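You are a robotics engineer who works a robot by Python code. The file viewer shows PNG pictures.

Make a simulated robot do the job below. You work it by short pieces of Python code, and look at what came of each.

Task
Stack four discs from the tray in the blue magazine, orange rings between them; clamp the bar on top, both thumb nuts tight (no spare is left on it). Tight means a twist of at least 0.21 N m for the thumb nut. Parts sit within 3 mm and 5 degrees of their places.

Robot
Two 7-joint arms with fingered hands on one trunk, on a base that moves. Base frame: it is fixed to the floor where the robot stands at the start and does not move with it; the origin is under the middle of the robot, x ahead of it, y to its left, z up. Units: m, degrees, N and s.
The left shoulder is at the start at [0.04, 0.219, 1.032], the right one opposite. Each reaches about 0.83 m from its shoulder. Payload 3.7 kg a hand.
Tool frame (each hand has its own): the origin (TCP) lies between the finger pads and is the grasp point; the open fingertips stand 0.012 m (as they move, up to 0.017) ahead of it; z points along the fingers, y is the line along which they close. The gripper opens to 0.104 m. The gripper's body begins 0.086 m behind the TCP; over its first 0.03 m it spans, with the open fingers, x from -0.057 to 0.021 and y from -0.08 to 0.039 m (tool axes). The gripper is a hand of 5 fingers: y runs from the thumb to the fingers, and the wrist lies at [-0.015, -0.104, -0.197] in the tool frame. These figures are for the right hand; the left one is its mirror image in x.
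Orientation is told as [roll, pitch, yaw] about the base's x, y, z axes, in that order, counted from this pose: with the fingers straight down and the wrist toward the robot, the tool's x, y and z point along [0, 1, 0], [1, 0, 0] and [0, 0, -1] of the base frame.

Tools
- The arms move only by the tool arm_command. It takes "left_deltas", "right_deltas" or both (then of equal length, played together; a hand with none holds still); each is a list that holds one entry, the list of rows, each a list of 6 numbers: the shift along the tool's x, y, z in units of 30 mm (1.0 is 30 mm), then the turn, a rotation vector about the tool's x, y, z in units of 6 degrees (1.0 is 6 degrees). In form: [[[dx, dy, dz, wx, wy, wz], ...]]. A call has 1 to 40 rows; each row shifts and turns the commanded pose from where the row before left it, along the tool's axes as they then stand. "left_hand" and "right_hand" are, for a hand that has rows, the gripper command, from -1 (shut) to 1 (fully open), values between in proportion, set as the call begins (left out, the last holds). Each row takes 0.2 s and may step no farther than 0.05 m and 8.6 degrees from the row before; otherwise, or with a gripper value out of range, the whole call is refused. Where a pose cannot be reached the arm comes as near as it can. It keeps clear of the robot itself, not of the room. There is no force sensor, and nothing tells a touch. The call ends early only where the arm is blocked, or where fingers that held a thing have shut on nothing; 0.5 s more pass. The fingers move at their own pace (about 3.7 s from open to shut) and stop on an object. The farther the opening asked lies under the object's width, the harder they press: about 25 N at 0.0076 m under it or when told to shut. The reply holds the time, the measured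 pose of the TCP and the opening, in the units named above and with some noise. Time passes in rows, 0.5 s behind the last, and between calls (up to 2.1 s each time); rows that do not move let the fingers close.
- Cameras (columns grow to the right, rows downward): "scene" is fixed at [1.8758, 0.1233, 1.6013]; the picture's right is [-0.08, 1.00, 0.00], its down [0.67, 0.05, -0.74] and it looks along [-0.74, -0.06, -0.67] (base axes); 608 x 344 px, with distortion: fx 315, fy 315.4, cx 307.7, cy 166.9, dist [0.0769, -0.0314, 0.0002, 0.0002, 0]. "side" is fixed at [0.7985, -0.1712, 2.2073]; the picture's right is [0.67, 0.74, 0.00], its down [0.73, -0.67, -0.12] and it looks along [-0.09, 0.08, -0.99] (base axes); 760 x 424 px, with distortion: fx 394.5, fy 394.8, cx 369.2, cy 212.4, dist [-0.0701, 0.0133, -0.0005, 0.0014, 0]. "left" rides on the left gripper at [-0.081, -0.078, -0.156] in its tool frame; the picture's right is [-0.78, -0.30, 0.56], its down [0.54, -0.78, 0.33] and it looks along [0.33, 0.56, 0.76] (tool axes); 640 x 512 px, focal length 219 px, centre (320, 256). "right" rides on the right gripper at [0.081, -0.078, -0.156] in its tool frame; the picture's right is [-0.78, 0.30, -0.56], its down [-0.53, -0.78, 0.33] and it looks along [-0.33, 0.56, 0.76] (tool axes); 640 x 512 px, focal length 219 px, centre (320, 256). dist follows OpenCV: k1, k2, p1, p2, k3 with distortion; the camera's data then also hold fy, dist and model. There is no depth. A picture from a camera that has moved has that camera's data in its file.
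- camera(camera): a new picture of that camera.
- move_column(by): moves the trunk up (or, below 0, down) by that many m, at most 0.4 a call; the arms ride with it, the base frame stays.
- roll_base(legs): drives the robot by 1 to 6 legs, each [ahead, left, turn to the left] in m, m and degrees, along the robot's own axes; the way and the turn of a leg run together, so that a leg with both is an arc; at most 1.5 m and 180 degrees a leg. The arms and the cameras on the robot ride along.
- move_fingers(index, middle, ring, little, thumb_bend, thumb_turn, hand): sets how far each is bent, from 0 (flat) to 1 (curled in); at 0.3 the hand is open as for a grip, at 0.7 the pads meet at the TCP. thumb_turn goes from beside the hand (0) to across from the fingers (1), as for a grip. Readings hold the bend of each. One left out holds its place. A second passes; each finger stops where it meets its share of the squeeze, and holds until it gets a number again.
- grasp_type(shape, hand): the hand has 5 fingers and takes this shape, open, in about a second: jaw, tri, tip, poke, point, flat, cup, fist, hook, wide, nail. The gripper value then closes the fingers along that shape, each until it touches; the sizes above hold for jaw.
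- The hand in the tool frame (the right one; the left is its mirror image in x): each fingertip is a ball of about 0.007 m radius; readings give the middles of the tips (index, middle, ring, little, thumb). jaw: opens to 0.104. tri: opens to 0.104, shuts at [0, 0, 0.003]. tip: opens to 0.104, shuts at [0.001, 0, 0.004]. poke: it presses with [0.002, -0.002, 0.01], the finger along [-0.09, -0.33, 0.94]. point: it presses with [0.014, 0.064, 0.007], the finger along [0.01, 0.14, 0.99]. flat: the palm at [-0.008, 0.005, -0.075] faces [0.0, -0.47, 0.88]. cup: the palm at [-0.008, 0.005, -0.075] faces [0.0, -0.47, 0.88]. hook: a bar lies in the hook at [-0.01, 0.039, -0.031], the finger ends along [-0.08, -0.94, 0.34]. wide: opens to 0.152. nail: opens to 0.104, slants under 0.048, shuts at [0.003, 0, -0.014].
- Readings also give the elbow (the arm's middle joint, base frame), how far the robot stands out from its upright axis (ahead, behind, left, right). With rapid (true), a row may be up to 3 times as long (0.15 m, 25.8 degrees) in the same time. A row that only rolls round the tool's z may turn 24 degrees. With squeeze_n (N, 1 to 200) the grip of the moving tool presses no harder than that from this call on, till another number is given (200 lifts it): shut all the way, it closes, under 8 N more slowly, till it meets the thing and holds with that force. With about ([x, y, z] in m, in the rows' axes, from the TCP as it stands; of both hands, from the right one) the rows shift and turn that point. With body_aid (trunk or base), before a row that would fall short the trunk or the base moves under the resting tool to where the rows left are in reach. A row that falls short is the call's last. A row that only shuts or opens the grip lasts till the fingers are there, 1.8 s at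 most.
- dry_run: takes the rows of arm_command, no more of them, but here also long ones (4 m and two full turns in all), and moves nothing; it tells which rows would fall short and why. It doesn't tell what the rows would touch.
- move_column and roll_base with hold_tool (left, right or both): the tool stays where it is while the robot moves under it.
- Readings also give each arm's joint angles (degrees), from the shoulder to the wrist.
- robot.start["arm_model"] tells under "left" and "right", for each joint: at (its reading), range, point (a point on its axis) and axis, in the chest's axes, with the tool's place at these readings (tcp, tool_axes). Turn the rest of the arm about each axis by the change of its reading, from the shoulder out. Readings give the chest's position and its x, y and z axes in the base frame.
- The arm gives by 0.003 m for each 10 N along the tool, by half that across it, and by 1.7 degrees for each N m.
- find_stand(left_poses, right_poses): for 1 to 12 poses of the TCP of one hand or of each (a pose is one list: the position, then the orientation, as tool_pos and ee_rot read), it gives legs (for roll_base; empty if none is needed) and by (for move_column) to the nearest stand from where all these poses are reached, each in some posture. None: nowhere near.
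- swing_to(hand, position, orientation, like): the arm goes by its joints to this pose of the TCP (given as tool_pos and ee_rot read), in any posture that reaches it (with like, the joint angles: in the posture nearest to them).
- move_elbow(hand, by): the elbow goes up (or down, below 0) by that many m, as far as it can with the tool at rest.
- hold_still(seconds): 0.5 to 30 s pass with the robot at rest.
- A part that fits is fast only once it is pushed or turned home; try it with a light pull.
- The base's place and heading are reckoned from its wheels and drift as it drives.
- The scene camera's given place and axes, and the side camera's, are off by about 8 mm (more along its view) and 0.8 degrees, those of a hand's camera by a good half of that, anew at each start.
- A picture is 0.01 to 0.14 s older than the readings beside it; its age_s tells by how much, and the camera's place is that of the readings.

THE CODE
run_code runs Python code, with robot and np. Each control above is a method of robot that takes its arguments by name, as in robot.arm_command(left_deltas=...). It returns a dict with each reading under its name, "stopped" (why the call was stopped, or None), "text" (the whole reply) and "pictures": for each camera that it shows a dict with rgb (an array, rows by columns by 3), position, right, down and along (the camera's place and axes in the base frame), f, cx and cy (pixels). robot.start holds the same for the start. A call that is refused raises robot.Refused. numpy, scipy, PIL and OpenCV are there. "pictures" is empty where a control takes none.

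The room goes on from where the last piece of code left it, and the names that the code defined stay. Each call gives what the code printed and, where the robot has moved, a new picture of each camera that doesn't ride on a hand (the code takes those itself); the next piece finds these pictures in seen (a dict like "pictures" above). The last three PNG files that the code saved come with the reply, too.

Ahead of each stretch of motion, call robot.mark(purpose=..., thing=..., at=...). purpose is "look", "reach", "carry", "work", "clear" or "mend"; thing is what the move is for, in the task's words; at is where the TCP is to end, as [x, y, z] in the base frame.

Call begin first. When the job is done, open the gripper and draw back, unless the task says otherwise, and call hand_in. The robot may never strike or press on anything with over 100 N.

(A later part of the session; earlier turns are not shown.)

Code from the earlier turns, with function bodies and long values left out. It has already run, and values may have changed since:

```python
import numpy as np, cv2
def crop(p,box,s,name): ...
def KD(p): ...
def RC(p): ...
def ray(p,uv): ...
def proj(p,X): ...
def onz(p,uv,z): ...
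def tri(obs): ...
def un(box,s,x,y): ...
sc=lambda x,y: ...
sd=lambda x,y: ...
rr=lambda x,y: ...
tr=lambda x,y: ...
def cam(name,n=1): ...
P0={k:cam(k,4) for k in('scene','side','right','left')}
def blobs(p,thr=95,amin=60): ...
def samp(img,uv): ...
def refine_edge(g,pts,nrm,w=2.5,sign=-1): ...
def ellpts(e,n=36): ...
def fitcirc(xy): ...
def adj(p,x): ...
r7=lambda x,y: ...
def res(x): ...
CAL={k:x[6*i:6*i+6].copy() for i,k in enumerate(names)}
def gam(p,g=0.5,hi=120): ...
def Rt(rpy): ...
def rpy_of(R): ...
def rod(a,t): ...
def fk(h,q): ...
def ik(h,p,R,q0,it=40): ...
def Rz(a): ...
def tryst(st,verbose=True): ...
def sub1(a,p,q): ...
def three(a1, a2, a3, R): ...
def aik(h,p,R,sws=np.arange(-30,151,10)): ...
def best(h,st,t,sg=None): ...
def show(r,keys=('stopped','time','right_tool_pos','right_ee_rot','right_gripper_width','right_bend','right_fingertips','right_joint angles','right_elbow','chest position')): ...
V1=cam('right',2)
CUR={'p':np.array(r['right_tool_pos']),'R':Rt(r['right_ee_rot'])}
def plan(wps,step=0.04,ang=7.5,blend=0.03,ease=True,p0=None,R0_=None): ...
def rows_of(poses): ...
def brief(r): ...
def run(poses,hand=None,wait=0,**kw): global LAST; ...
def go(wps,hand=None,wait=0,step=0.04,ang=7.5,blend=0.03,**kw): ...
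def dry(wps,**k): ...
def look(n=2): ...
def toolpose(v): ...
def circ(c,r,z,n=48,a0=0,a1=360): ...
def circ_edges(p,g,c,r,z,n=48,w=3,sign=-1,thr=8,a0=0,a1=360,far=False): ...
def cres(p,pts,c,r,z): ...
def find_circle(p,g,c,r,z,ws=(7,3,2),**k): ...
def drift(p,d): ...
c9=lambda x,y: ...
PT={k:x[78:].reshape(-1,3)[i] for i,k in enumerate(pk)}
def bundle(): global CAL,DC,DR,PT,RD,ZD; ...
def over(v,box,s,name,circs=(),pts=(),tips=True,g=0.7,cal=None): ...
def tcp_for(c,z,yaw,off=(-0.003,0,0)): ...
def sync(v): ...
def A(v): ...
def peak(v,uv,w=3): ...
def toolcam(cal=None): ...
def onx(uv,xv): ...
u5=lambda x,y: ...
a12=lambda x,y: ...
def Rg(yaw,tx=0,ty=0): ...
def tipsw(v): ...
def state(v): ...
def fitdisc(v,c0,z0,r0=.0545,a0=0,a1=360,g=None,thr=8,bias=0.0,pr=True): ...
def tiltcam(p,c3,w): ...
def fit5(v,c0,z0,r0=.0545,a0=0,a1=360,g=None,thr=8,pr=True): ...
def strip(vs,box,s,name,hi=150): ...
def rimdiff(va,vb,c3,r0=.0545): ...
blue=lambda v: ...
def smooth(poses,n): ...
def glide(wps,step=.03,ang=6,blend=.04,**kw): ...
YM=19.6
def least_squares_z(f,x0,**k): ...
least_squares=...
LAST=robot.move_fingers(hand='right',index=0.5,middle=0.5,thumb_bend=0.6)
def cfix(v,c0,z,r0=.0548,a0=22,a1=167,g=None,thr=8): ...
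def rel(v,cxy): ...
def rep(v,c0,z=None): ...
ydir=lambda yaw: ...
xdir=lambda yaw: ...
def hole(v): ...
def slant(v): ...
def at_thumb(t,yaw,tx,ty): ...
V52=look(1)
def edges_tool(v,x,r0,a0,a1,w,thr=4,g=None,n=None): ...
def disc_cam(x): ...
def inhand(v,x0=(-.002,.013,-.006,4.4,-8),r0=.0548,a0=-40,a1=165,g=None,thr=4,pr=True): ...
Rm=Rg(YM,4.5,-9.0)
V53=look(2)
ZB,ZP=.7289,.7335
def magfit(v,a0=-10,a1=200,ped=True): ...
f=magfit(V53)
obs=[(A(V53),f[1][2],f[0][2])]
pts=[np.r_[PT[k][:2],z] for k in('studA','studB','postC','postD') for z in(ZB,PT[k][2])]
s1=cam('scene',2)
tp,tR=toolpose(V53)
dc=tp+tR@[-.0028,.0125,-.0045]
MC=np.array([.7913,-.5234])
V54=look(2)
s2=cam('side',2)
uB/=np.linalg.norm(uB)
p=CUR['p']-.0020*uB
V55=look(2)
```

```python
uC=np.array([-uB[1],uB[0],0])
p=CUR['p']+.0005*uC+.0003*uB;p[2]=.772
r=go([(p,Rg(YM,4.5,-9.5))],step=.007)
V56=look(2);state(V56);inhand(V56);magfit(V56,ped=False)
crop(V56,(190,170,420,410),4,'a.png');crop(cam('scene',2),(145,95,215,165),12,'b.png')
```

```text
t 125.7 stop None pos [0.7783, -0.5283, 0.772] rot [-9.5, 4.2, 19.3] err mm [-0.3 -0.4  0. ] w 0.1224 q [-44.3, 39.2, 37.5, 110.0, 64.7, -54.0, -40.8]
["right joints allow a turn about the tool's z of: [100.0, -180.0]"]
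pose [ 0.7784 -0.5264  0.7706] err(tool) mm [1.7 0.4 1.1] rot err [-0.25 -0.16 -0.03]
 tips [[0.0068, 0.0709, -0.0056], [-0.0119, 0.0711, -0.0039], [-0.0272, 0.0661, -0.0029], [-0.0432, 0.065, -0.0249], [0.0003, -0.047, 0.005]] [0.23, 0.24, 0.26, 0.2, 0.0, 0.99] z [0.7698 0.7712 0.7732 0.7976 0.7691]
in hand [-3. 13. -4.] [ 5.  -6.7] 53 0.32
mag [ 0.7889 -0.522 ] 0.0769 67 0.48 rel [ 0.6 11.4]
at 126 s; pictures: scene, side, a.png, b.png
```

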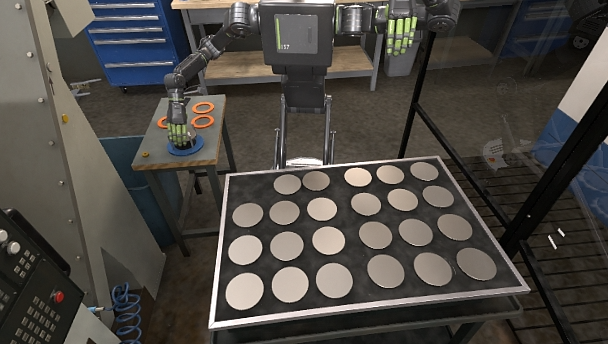

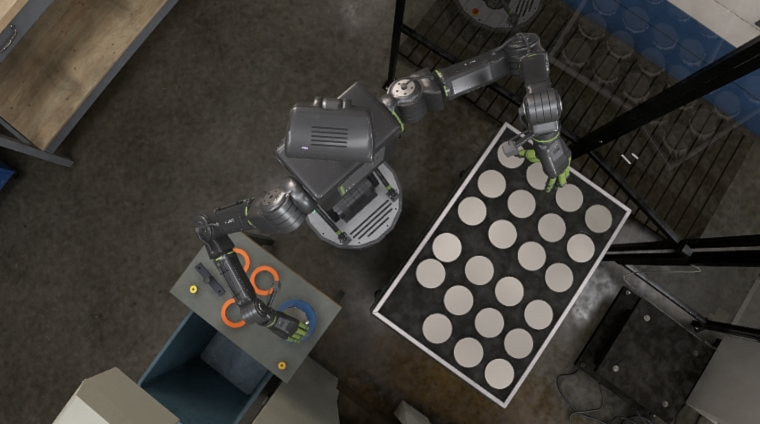

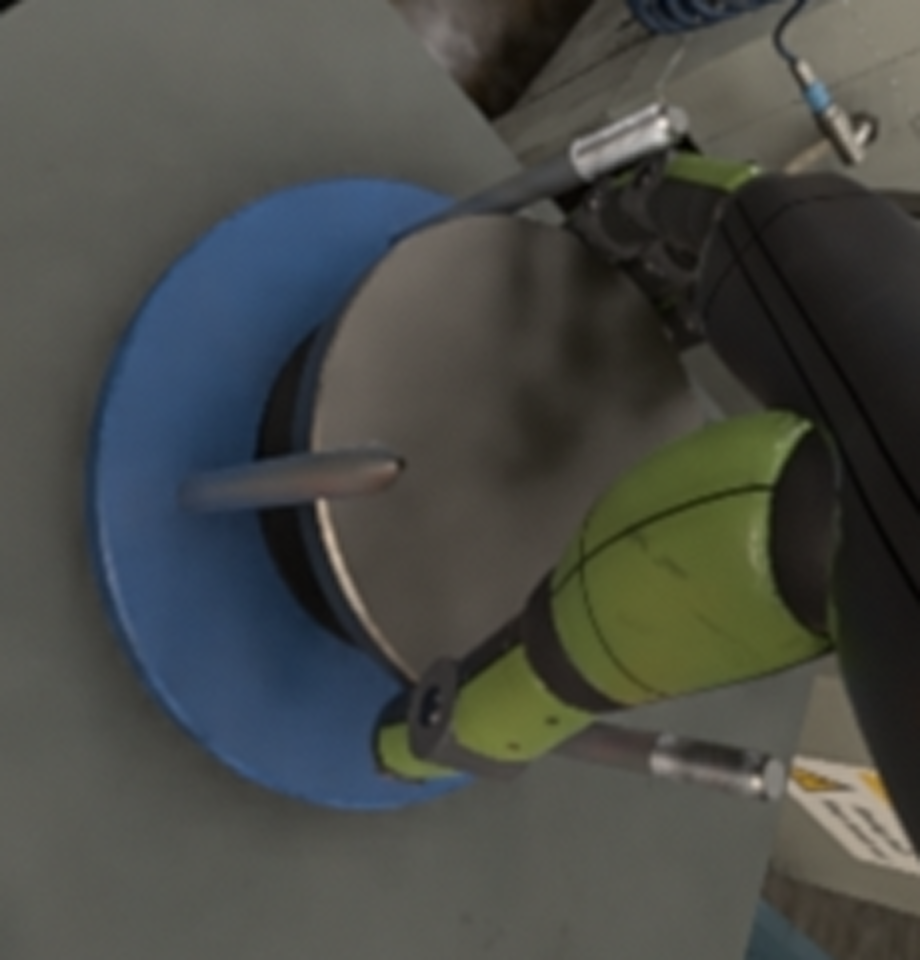

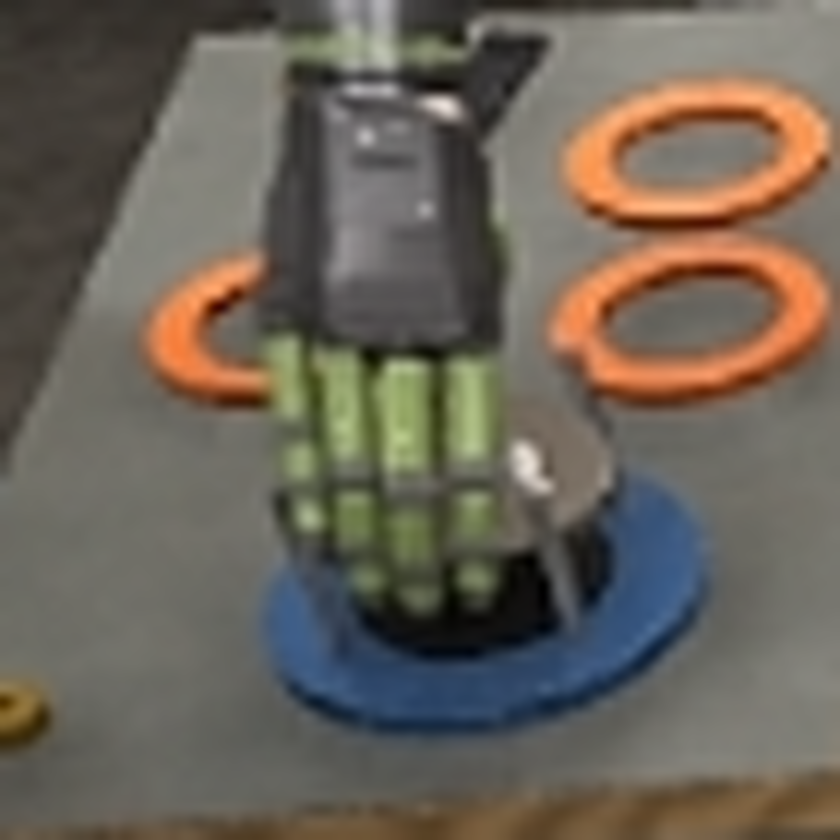

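```python
p=CUR['p']+.0005*uB+.0005*uC;p[2]=.7370
r=go([(p,Rg(YM+1,4.5,-8.5))],step=.007)
V57=look(1);state(V57);inhand(V57)
robot.mark(purpose='clear',thing='first disc',at=list(p+[0,0,.11]))
r=run([],hand=.86,wait=1);V58=look(1);state(V58)
strip([V57,V58],(220,160,440,420),3,'a.png',220)
```

```text
t 127.4 stop None pos [0.7791, -0.528, 0.7416] rot [-8.7, 3.9, 20.3] err mm [ 0.7 -0.8  4.6] w 0.1229 q [-41.7, 38.8, 33.0, 104.2, 66.4, -50.8, -45.8]
["right joints allow a turn about the tool's z of: [90.0, -180.0]"]
pose [ 0.7791 -0.527   0.7423] err(tool) mm [-0.9  0.3 -5.2] rot err [-0.63 -0.17  0.  ]
 tips [[0.0061, 0.0708, -0.0057], [-0.0119, 0.0711, -0.0039], [-0.0272, 0.0661, -0.0029], [-0.043, 0.0651, -0.0236], [0.0003, -0.047, 0.005]] [0.23, 0.24, 0.26, 0.2, 0.04, 0.98] z [0.7422 0.7431 0.7448 0.7676 0.7405]
in hand [-2.9 12.8 -4.3] [ 4.9 -6.6] 52 0.31
t 129.4 stop None pos [0.7775, -0.5274, 0.7378] rot [-8.4, 4.4, 20.4] err mm [-0.9 -0.2  0.8] w 0.1416 q [-41.6, 38.9, 32.7, 103.8, 66.4, -50.8, -45.9]
["right joints allow a turn about the tool's z of: [90.0, -170.0]"]
pose [ 0.7779 -0.5277  0.7378] err(tool) mm [-0.4 -0.7 -0.7] rot err [-0.21 -0.01 -0.09]
 tips [[0.0068, 0.0767, -0.0096], [-0.0108, 0.0779, -0.009], [-0.0283, 0.0787, -0.0127], [-0.0455, 0.0746, -0.0331], [-0.0003, -0.0782, -0.0102]] [0.19, 0.2, 0.17, 0.06, 0.0, 1.0] z [0.7405 0.7424 0.7486 0.7716 0.7537]
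at 129 s; pictures: scene, side, a.png
```

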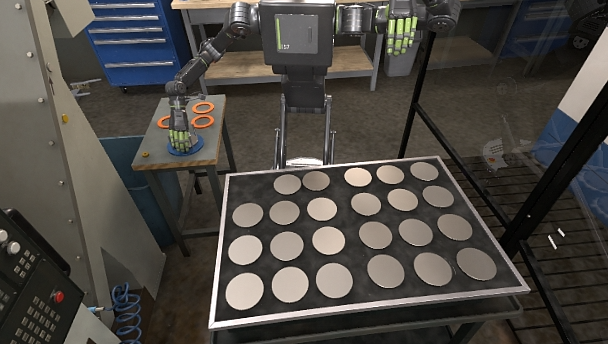

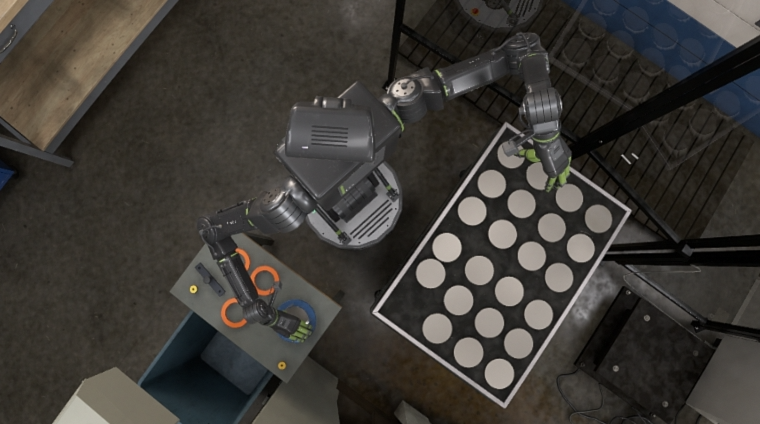

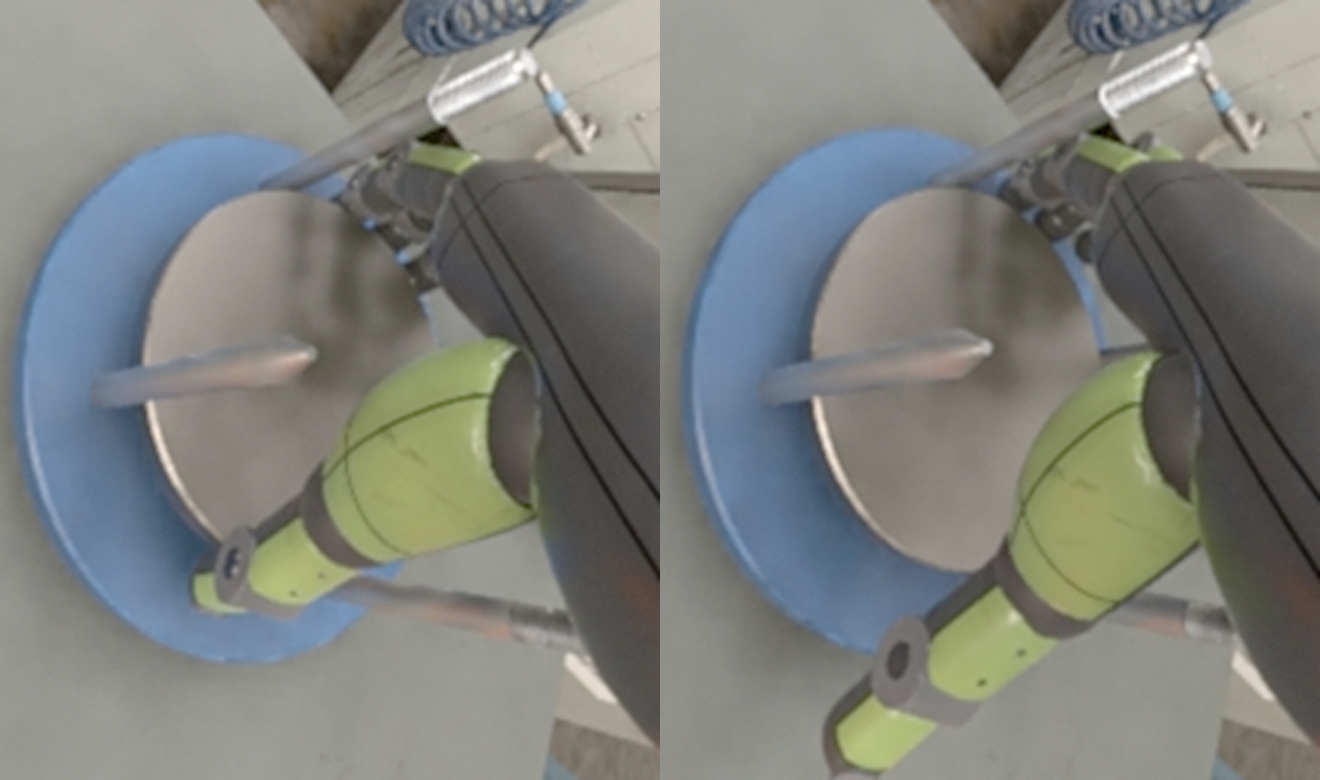

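```python
for v in(V57,V58): fitdisc(v,MC,.743,r0=.0548,a0=-20,a1=190,g=v['rgb'][...,0],thr=3)
orange=lambda v:v['rgb'][...,0]-v['rgb'][...,2]
crop(V58,(0,0,640,512),2,'a.png');crop(V53,(150,380,480,512),4,'b.png')
def sil(p,pts,c,r,z0,z1,outer=True):
    a=cres(p,pts,c,r,z0);b=cres(p,pts,c,r,z1);return np.minimum(a,b) if outer else np.maximum(a,b)
RC_={k:PT[k][:2].copy() for k in('ring1','ring2','ring3')};ro=[]
for v in(P0['side'],P0['scene'],V1,V53,V54,V55):
    p=A(v)
    for k in RC_:
        for outer,r0 in((True,.054),(False,.037)):
            f=find_circle(p,orange(v),RC_[k],r0,.724,sign=-1 if outer else 1,thr=20,ws=(3,2) if v['name']!='right' else(5,3),n=72)
            if f and len(f[2])>15: ro.append((p,k,outer,circ_edges(p,orange(v),f[0],f[1],.724,n=72,w=3,sign=-1 if outer else 1,thr=20)));print(v['name'],k,outer,f[0],round(f[1],4),len(f[2]))
p=drift(adj(P0['right'],CAL['right']),DR)
for k in('ring1','ring2'):
    for outer,r0 in((True,.054),(False,.037)): ro.append((p,k,outer,circ_edges(p,orange(P0['right']),RC_[k],r0,.724,n=72,w=3,sign=-1 if outer else 1,thr=20)))
ks=list(RC_)
s=least_squares(lambda x:np.concatenate([sil(p,pts,x[2*ks.index(k):][:2],x[6] if o else x[7],x[8],x[9],o) for p,k,o,pts in ro]),np.r_[np.concatenate([RC_[k] for k in ks]),.054,.037,.72,.727],x_scale=.001,loss='cauchy',f_scale=.5);print(s.x)
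```

```text
circle [ 0.7918 -0.5242  0.7452] n 52 rms 0.29
circle [ 0.7907 -0.5251  0.7442] n 58 rms 0.3
side ring1 True [ 0.4831 -0.5495] 0.0544 72
side ring1 False [ 0.4832 -0.5493] 0.0367 72
side ring2 True [ 0.6059 -0.5112] 0.0543 72
side ring2 False [ 0.606  -0.5111] 0.0369 72
side ring3 True [ 0.6222 -0.6692] 0.0543 72
side ring3 False [ 0.6222 -0.6691] 0.0367 72
scene ring1 True [ 0.4785 -0.5517] 0.0558 68
scene ring1 False [ 0.4807 -0.551 ] 0.0324 72
scene ring2 True [ 0.6037 -0.5125] 0.0556 67
scene ring2 False [ 0.6036 -0.5124] 0.0331 72
scene ring3 True [ 0.6192 -0.6712] 0.0555 72
scene ring3 False [ 0.6203 -0.671 ] 0.0338 70
right ring2 True [ 0.6043 -0.5119] 0.0545 37
right ring2 False [ 0.6045 -0.5121] 0.0373 37
right ring3 True [ 0.6197 -0.6705] 0.0553 37
right ring3 False [ 0.6216 -0.6704] 0.0363 38
right ring2 True [ 0.6038 -0.5113] 0.0548 38
right ring2 False [ 0.6039 -0.5112] 0.038 42
right ring3 True [ 0.6195 -0.6716] 0.0551 30
right ring3 False [ 0.6214 -0.6703] 0.0364 26
right ring2 True [ 0.6041 -0.5109] 0.0545 35
right ring2 False [ 0.6046 -0.5107] 0.0375 37
right ring3 True [ 0.6209 -0.6701] 0.0541 26
right ring3 False [ 0.6221 -0.6692] 0.036 21
right ring2 True [ 0.605  -0.5104] 0.0545 35
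right ring2 False [ 0.6054 -0.5102] 0.0375 36
right ring3 True [ 0.621 -0.67 ] 0.0546 25
right ring3 False [ 0.6227 -0.6688] 0.0361 22
[ 0.483  -0.5488  0.6055 -0.5104  0.6215 -0.6688  0.0533  0.0374  0.7234  0.7282]
at 129 s; pictures: a.png, b.png
```

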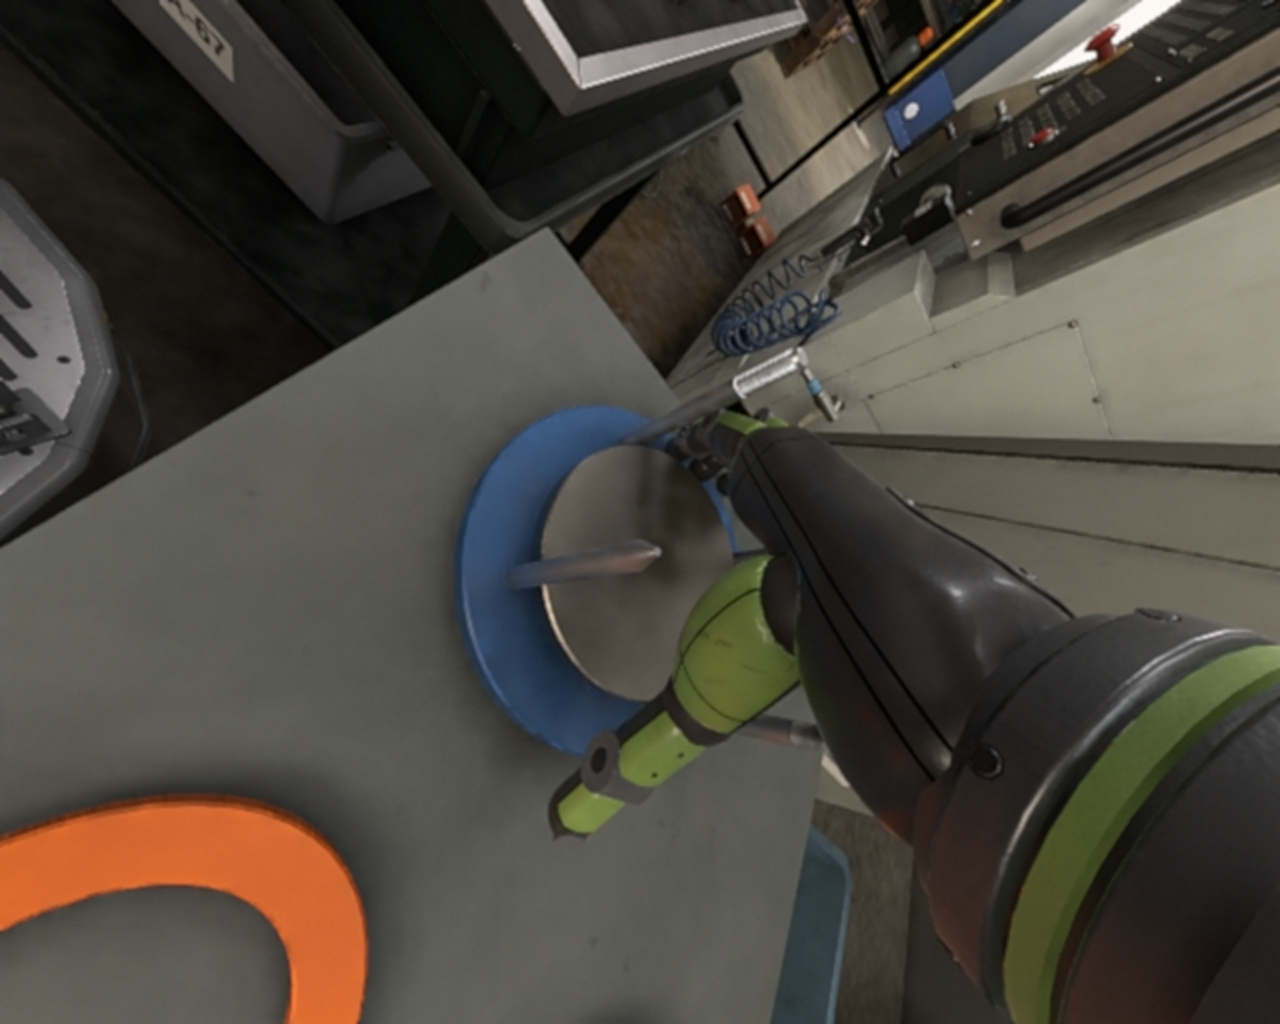

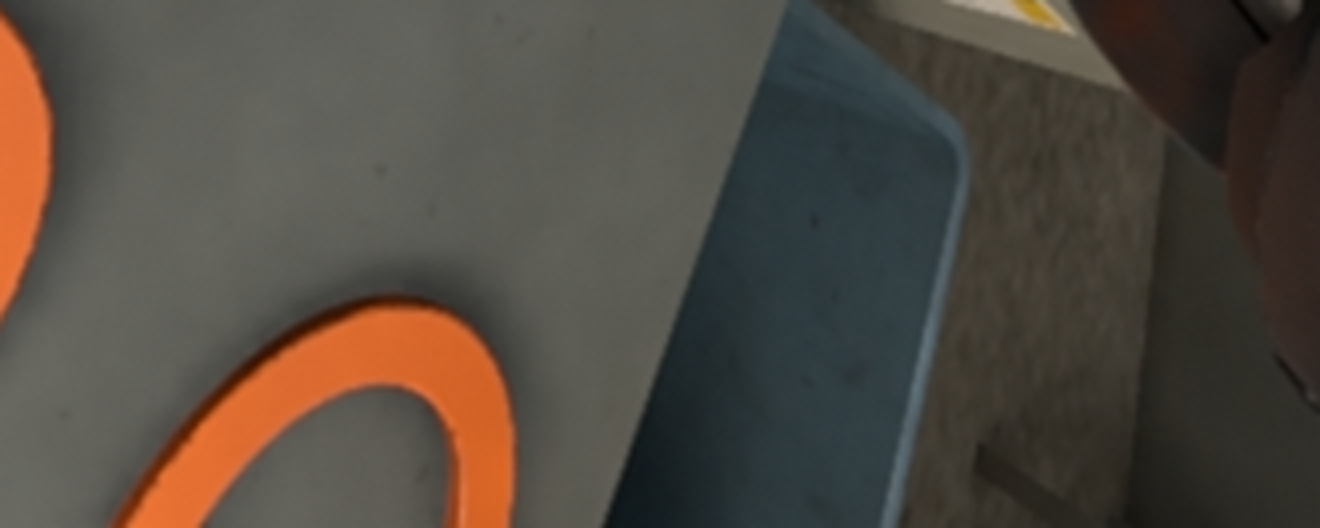

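```python
RC_={'ring1':np.array([.483,-.5488]),'ring2':np.array([.6055,-.5104]),'ring3':np.array([.6215,-.6688])}
RR,ZR=.0536,.728
def out_of_mag():
    p=CUR['p']+.002*ydir(YM);return [(p+[0,0,.012],CUR['R'],.012),(np.r_[p[:2],.848],Rg(YM,3,-7),.025)]
cr=RC_['ring2'];yr=-12;OFR=(-.002,0,0)
r=glide(out_of_mag()+[(np.array([.73,-.522,.85]),Rg(12,2,-6))],blend=.015)
V59=look(1)
robot.mark(purpose='reach',thing='first orange ring',at=list(tcp_for(cr,.729,yr,OFR)))
r=glide([(tcp_for(cr,.84,yr,OFR)+[.02,0,0],Rg(yr+4,-.5,-3)),(tcp_for(cr,.738,yr,OFR),Rg(yr,-.8,-3))],hand=.62)
V60=look(1);state(V60)
def ringfit(v,c0,z=ZR,a0=-10,a1=165,pr=True):
    p=A(v);yaw=rpy_of(toolpose(v)[1])[2];g=orange(v)
    fo=find_circle(p,g,c0,RR,z,a0=yaw+a0,a1=yaw+a1,n=72,thr=15);fi=find_circle(p,g,c0,.0372,z,sign=1,a0=yaw-40,a1=yaw+170,n=72,thr=15)
    s=least_squares(lambda x:np.r_[cres(p,fo[2],x[:2],x[2],z),cres(p,fi[2],x[:2],x[3],z)],np.r_[c0,RR,.037],x_scale=.001,loss='cauchy',f_scale=.5)
    if pr: print('ring',s.x,'rel',(rel(v,s.x[:2])*1e3).round(1),'rad',(np.linalg.norm(tipsw(v)[:,:2]-s.x[:2],axis=1)*1e3).round(1))
    return s.x
ringfit(V60,cr);fitdisc(V59,MC,.7445,r0=.0548,g=V59['rgb'][...,0],thr=3)
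over(V60,(220,200,420,420),5,'a.png',circs=[(cr,RR,ZR),(cr,.0372,ZR)],g=1);crop(V59,(0,0,640,512),2,'b.png')
```

```text
t 131.8 stop None pos [0.7273, -0.5222, 0.8495] rot [-5.9, 1.8, 12.1] err mm [-2.7 -0.2 -0.5] w 0.1416 q [-49.4, 29.6, 57.0, 122.5, 71.0, -68.2, -36.8]
["right joints allow a turn about the tool's z of: [320.0, -340.0]"]
t 134.5 stop None pos [0.6054, -0.51, 0.737] rot [-2.9, -1.1, -11.8] err mm [-0.5 -1.6 -1. ] w 0.1227 q [-50.1, -0.6, 57.6, 115.0, 66.5, -54.3, -49.9]
["right joints allow a turn about the tool's z of: [20.0, -240.0]"]
pose [ 0.6066 -0.5096  0.7377] err(tool) mm [-1.   0.9  0.3] rot err [-0.29  0.07 -0.26]
 tips [[0.0061, 0.0677, -0.003], [-0.0107, 0.0689, -0.0014], [-0.0267, 0.0684, -0.0051], [-0.0427, 0.0661, -0.026], [0.0, -0.0685, -0.0033]] [0.25, 0.25, 0.23, 0.18, 0.01, 0.98] z [0.7417 0.741  0.7455 0.7671 0.7397]
ring [ 0.6033 -0.5106  0.0544  0.0369] rel [-1.6 -3. ] rad [71.1 72.4 75.5 79.2 65.6]
circle [ 0.7913 -0.5245  0.7429] n 71 rms 0.27
at 134 s; pictures: scene, side, a.png, b.png
```

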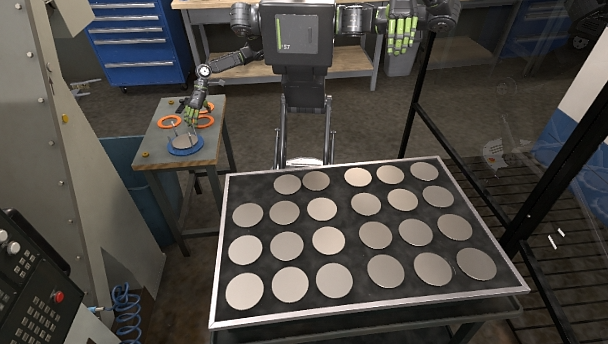

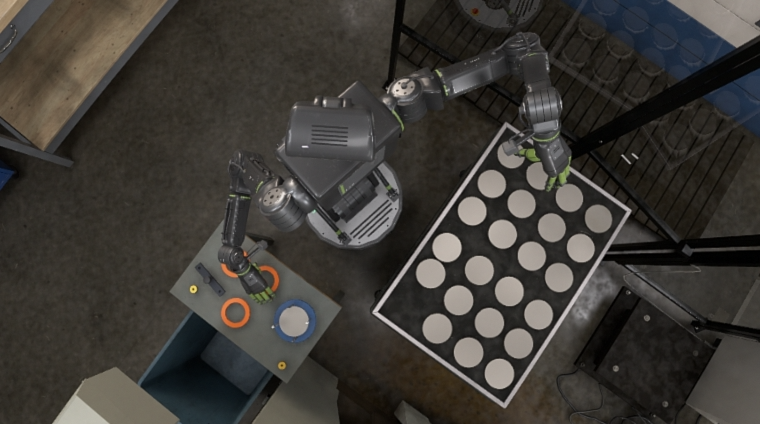

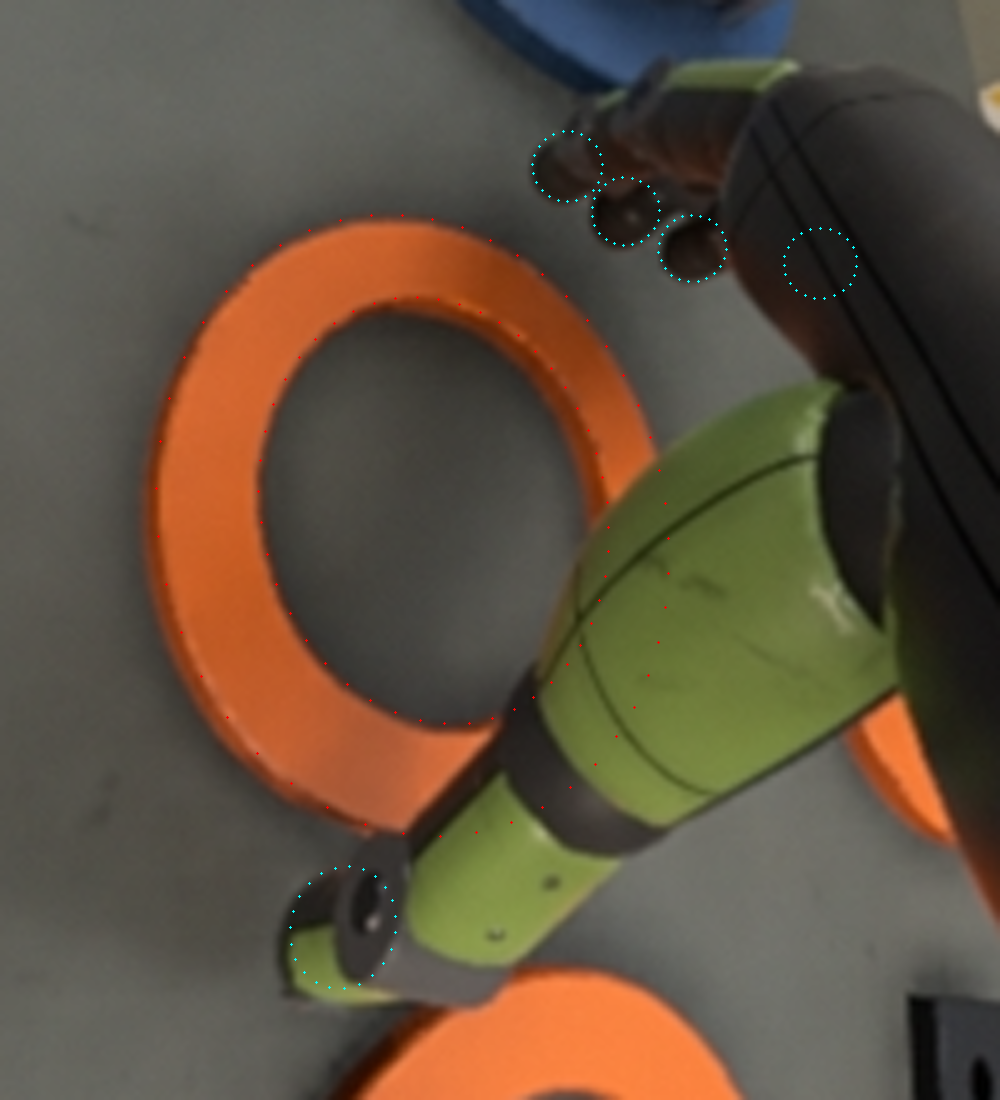

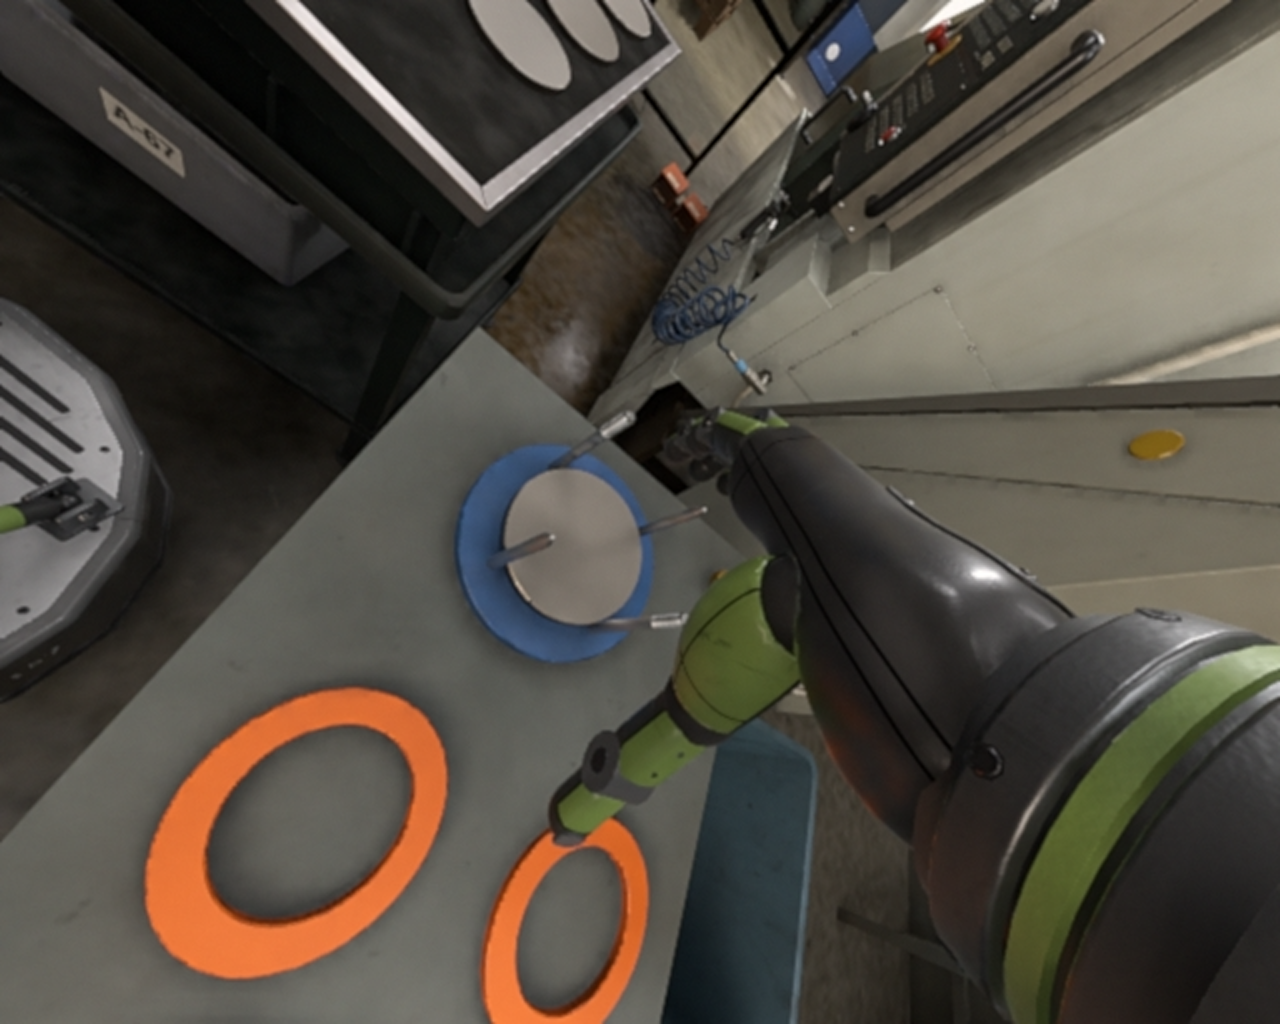

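```python
ro2=[]
for v in(V59,V60,V53):
    p=A(v)
    for outer,r0 in((True,.054),(False,.037)):
        a0,a1=(-25,150) if v is V60 else(0,360)
        if v is V60 and not outer:a0=-50
        f=find_circle(p,orange(v),cr,r0,.726,sign=-1 if outer else 1,thr=10,ws=(5,3),n=72,a0=a0,a1=a1)
        sat=(v['rgb'][...,0]-v['rgb'][...,2])/(v['rgb'][...,0]+v['rgb'][...,2]+5)*200
        ro2.append((p,outer,circ_edges(p,sat,f[0],f[1],.726,n=90,w=4,sign=-1 if outer else 1,thr=10,a0=a0,a1=a1)))
s=least_squares(lambda x:np.concatenate([sil(p,pts,x[:2],x[2] if o else x[3],x[4],x[5],o) for p,o,pts in ro2]),np.r_[cr,.054,.037,.72,.727],x_scale=.001,loss='cauchy',f_scale=.5);print(s.x,np.median(np.abs(s.fun)))
p=A(V60);hs=np.arange(-.004,.012,.001)
for ch in(0,2): print(np.array([samp(V60['rgb'][...,ch],proj(p,circ(s.x[:2],s.x[3],.728-h,20,-65,-35))).mean() for h in hs]).round().astype(int))
# table specks
for a in((235,665),(75,910)):
    X=onz(A(V59),rr(*a),.7205);print(X,proj(A(V60),X),proj(A(V58),X))
crop(gam(V60,.7,220),(0,60,480,512),3,'a.png')
```

```text
[ 0.6049 -0.5118  0.0544  0.037   0.7225  0.7272] 0.38005333879466996
[175 174 172 167 156 140 126 119 117 113 106  93  79  68  63  61]
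[33 33 35 35 31 22 14 12 16 22 30 37 42 46 50 53]
[ 0.6315 -0.4381  0.7205] [[236.726 244.121]] [[-45.652  368.1093]]
[ 0.5503 -0.4662  0.7205] [[240.7526 359.744 ]] [[-594.8566  843.252 ]]
at 134 s; pictures: a.png
```

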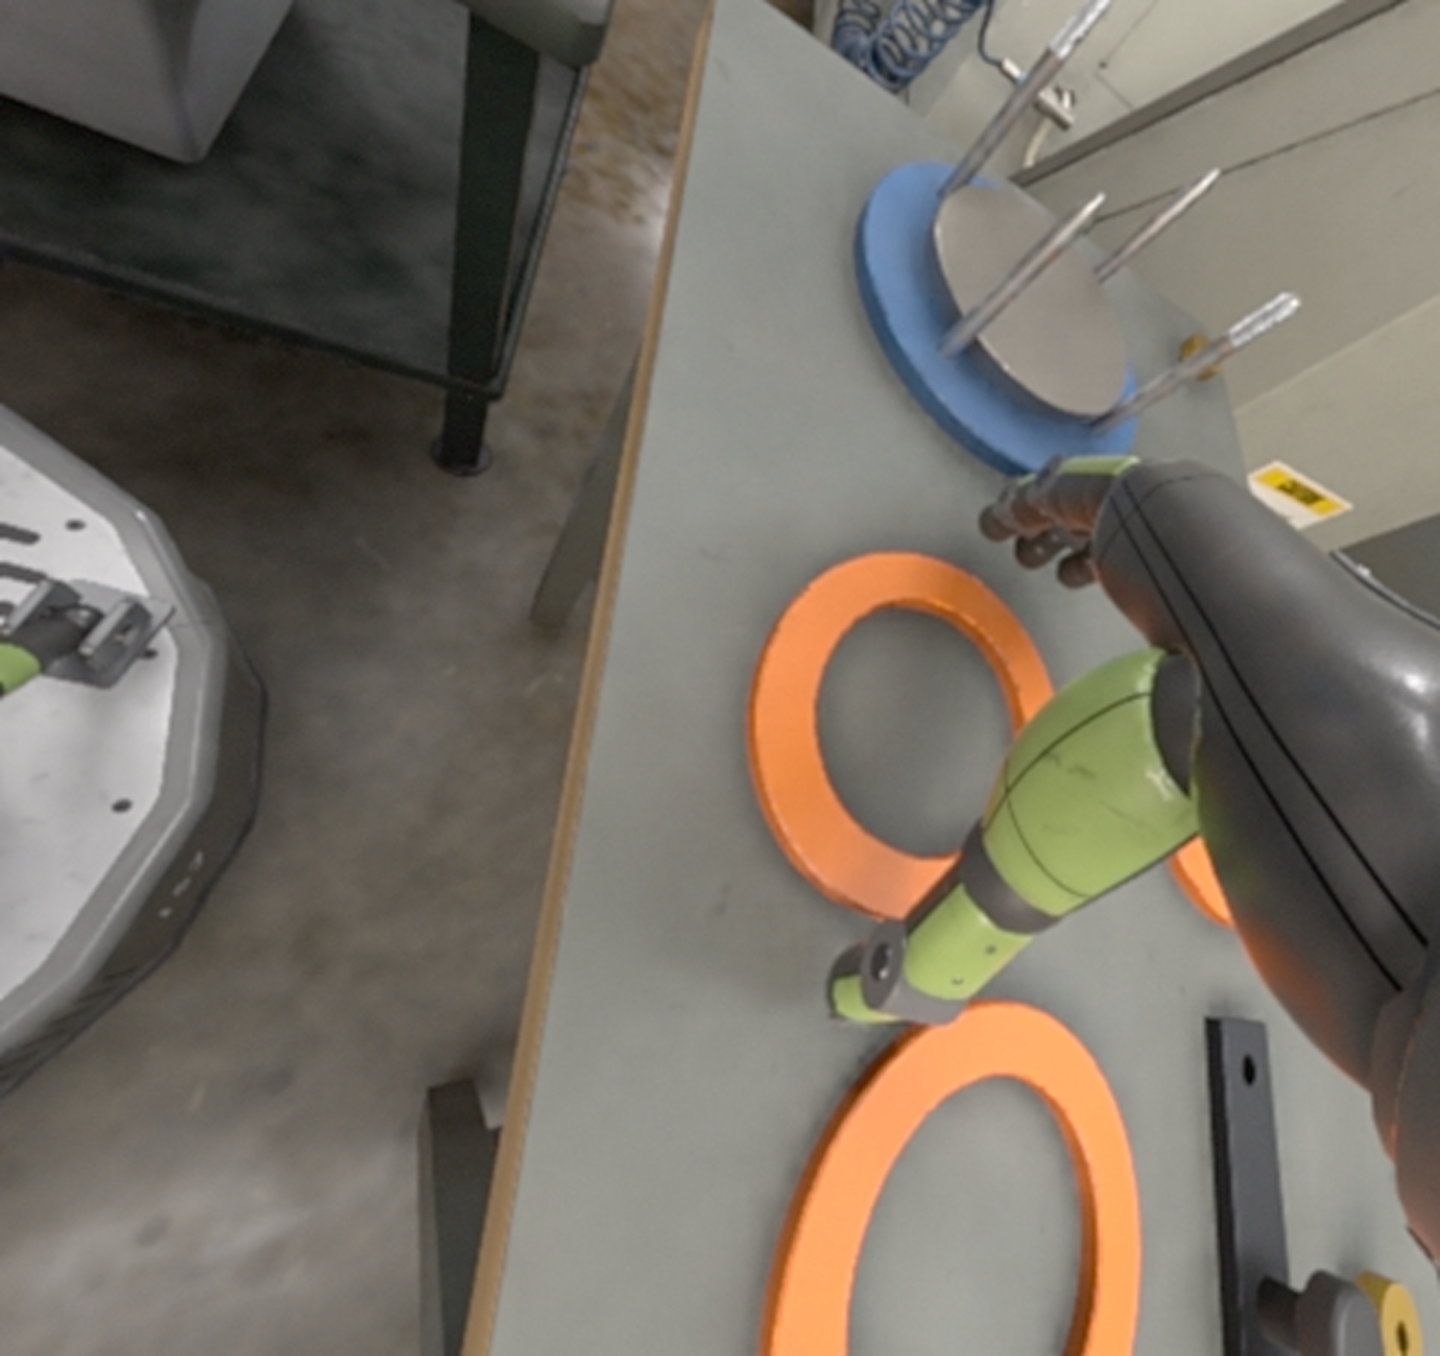

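```python
cr=np.array([.6048,-.5112])
r=go([(tcp_for(cr,.7285,yr,(-.002,.004,0)),Rg(yr,0.3,-4.5))],step=.005)
V61=look(1);state(V61)
r=run([],hand=-1,wait=1,squeeze_n=8);V62=look(1);state(V62);ringfit(V62,cr,.727);print(slant(V62))
strip([V61,V62],(235,200,390,410),4,'a.png',220)
```

```text
t 136.3 stop None pos [0.6016, -0.5083, 0.7273] rot [-4.3, 0.3, -12.2] err mm [ 0.3  0.1 -1.2] w 0.1227 q [-49.6, -1.4, 56.6, 114.8, 63.2, -53.4, -49.4]
["right joints allow a turn about the tool's z of: [20.0, -240.0]"]
pose [ 0.602  -0.5083  0.7297] err(tool) mm [ 0.2  0.6 -1.2] rot err [-0.02  0.15  0.19]
 tips [[0.0061, 0.0677, -0.003], [-0.0107, 0.0689, -0.0014], [-0.0267, 0.0684, -0.0051], [-0.0427, 0.0661, -0.026], [0.0, -0.0685, -0.0033]] [0.25, 0.25, 0.23, 0.18, 0.01, 0.98] z [0.7319 0.7316 0.7365 0.7586 0.7333]
t 138.4 stop None pos [0.6023, -0.5098, 0.7315] rot [-4.7, -0.2, -12.2] err mm [ 1.  -1.4  3. ] w 0.0995 q [-49.7, -1.5, 56.8, 115.2, 63.4, -53.2, -49.5]
["right joints allow a turn about the tool's z of: [20.0, -240.0]"]
pose [ 0.6029 -0.5087  0.731 ] err(tool) mm [-0.1  1.6 -2.5] rot err [-0.32 -0.28  0.16]
 tips [[0.0061, 0.058, 0.0025], [-0.0114, 0.058, 0.0036], [-0.0276, 0.0526, 0.0003], [-0.0429, 0.0491, -0.015], [0.0005, -0.0575, 0.0022]] [0.31, 0.31, 0.36, 0.39, 0.32, 0.97] z [0.7281 0.7284 0.7331 0.7496 0.7288]
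ring [ 0.6002 -0.5088  0.0531  0.0348] rel [-0.8 -2.6] rad [61.  61.6 61.3 65.8 54.9]
(array([294., 353.]), np.float64(-18.0))
at 138 s; pictures: scene, side, a.png
```

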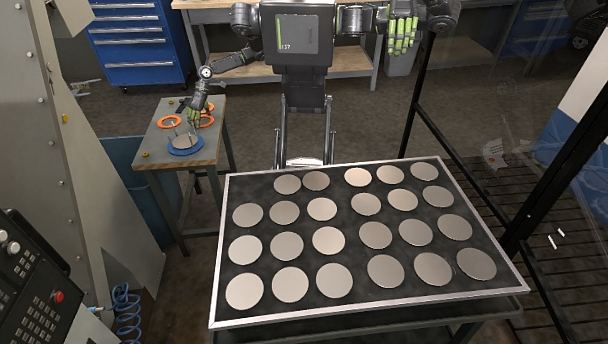

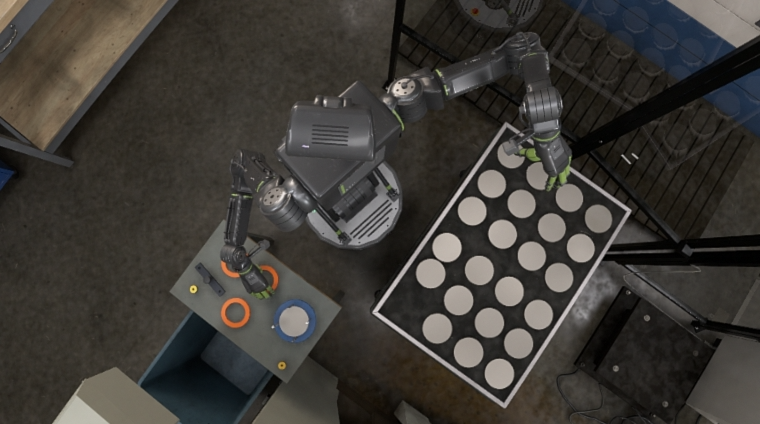

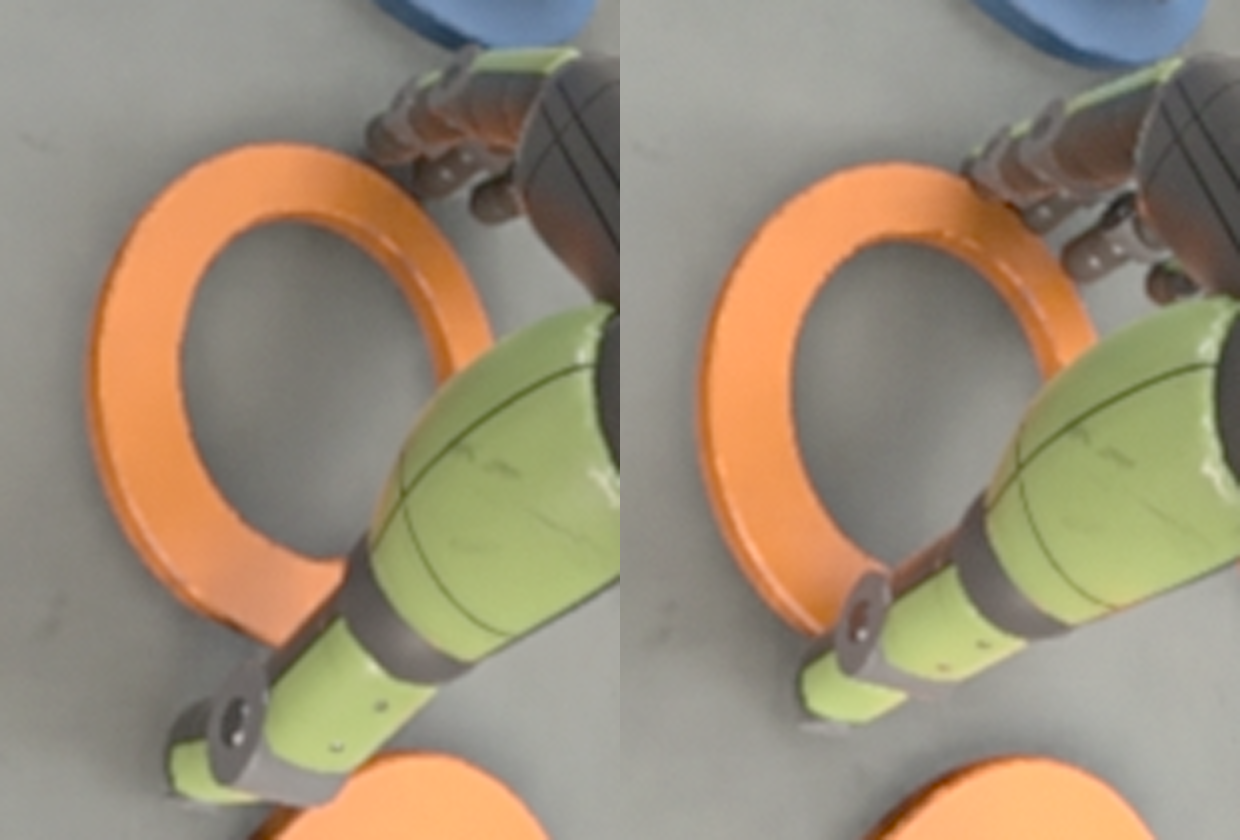

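```python
robot.mark(purpose='carry',thing='first orange ring',at=[*MC,.753])
try: r=go([(CUR['p']+[0,0,.012],Rg(yr,-.3,-4.7))],step=.004,hand=0.1)
except RuntimeError: show(LAST)
V63=look(1);state(V63)
strip([V62,V63],(235,200,390,410),4,'a.png',220)
```

```text
t 139.5 stop None pos [0.6013, -0.5075, 0.7393] rot [-4.6, -0.3, -12.1] err mm [-0.   0.9 -1.2] w 0.0964 q [-52.0, -0.9, 56.3, 116.8, 64.4, -52.2, -47.9]
["right joints allow a turn about the tool's z of: [20.0, -240.0]"]
pose [ 0.6001 -0.5082  0.7406] err(tool) mm [-0.1 -1.2 -0.1] rot err [-0.02  0.06  0.12]
 tips [[0.0062, 0.0489, 0.0057], [-0.0116, 0.0537, 0.0042], [-0.0268, 0.05, -0.0005], [-0.0429, 0.0491, -0.015], [0.0007, -0.049, 0.0046]] [0.35, 0.34, 0.37, 0.39, 0.32, 0.98] z [0.7347 0.7376 0.7435 0.7593 0.7357]
at 140 s; pictures: scene, side, a.png
```

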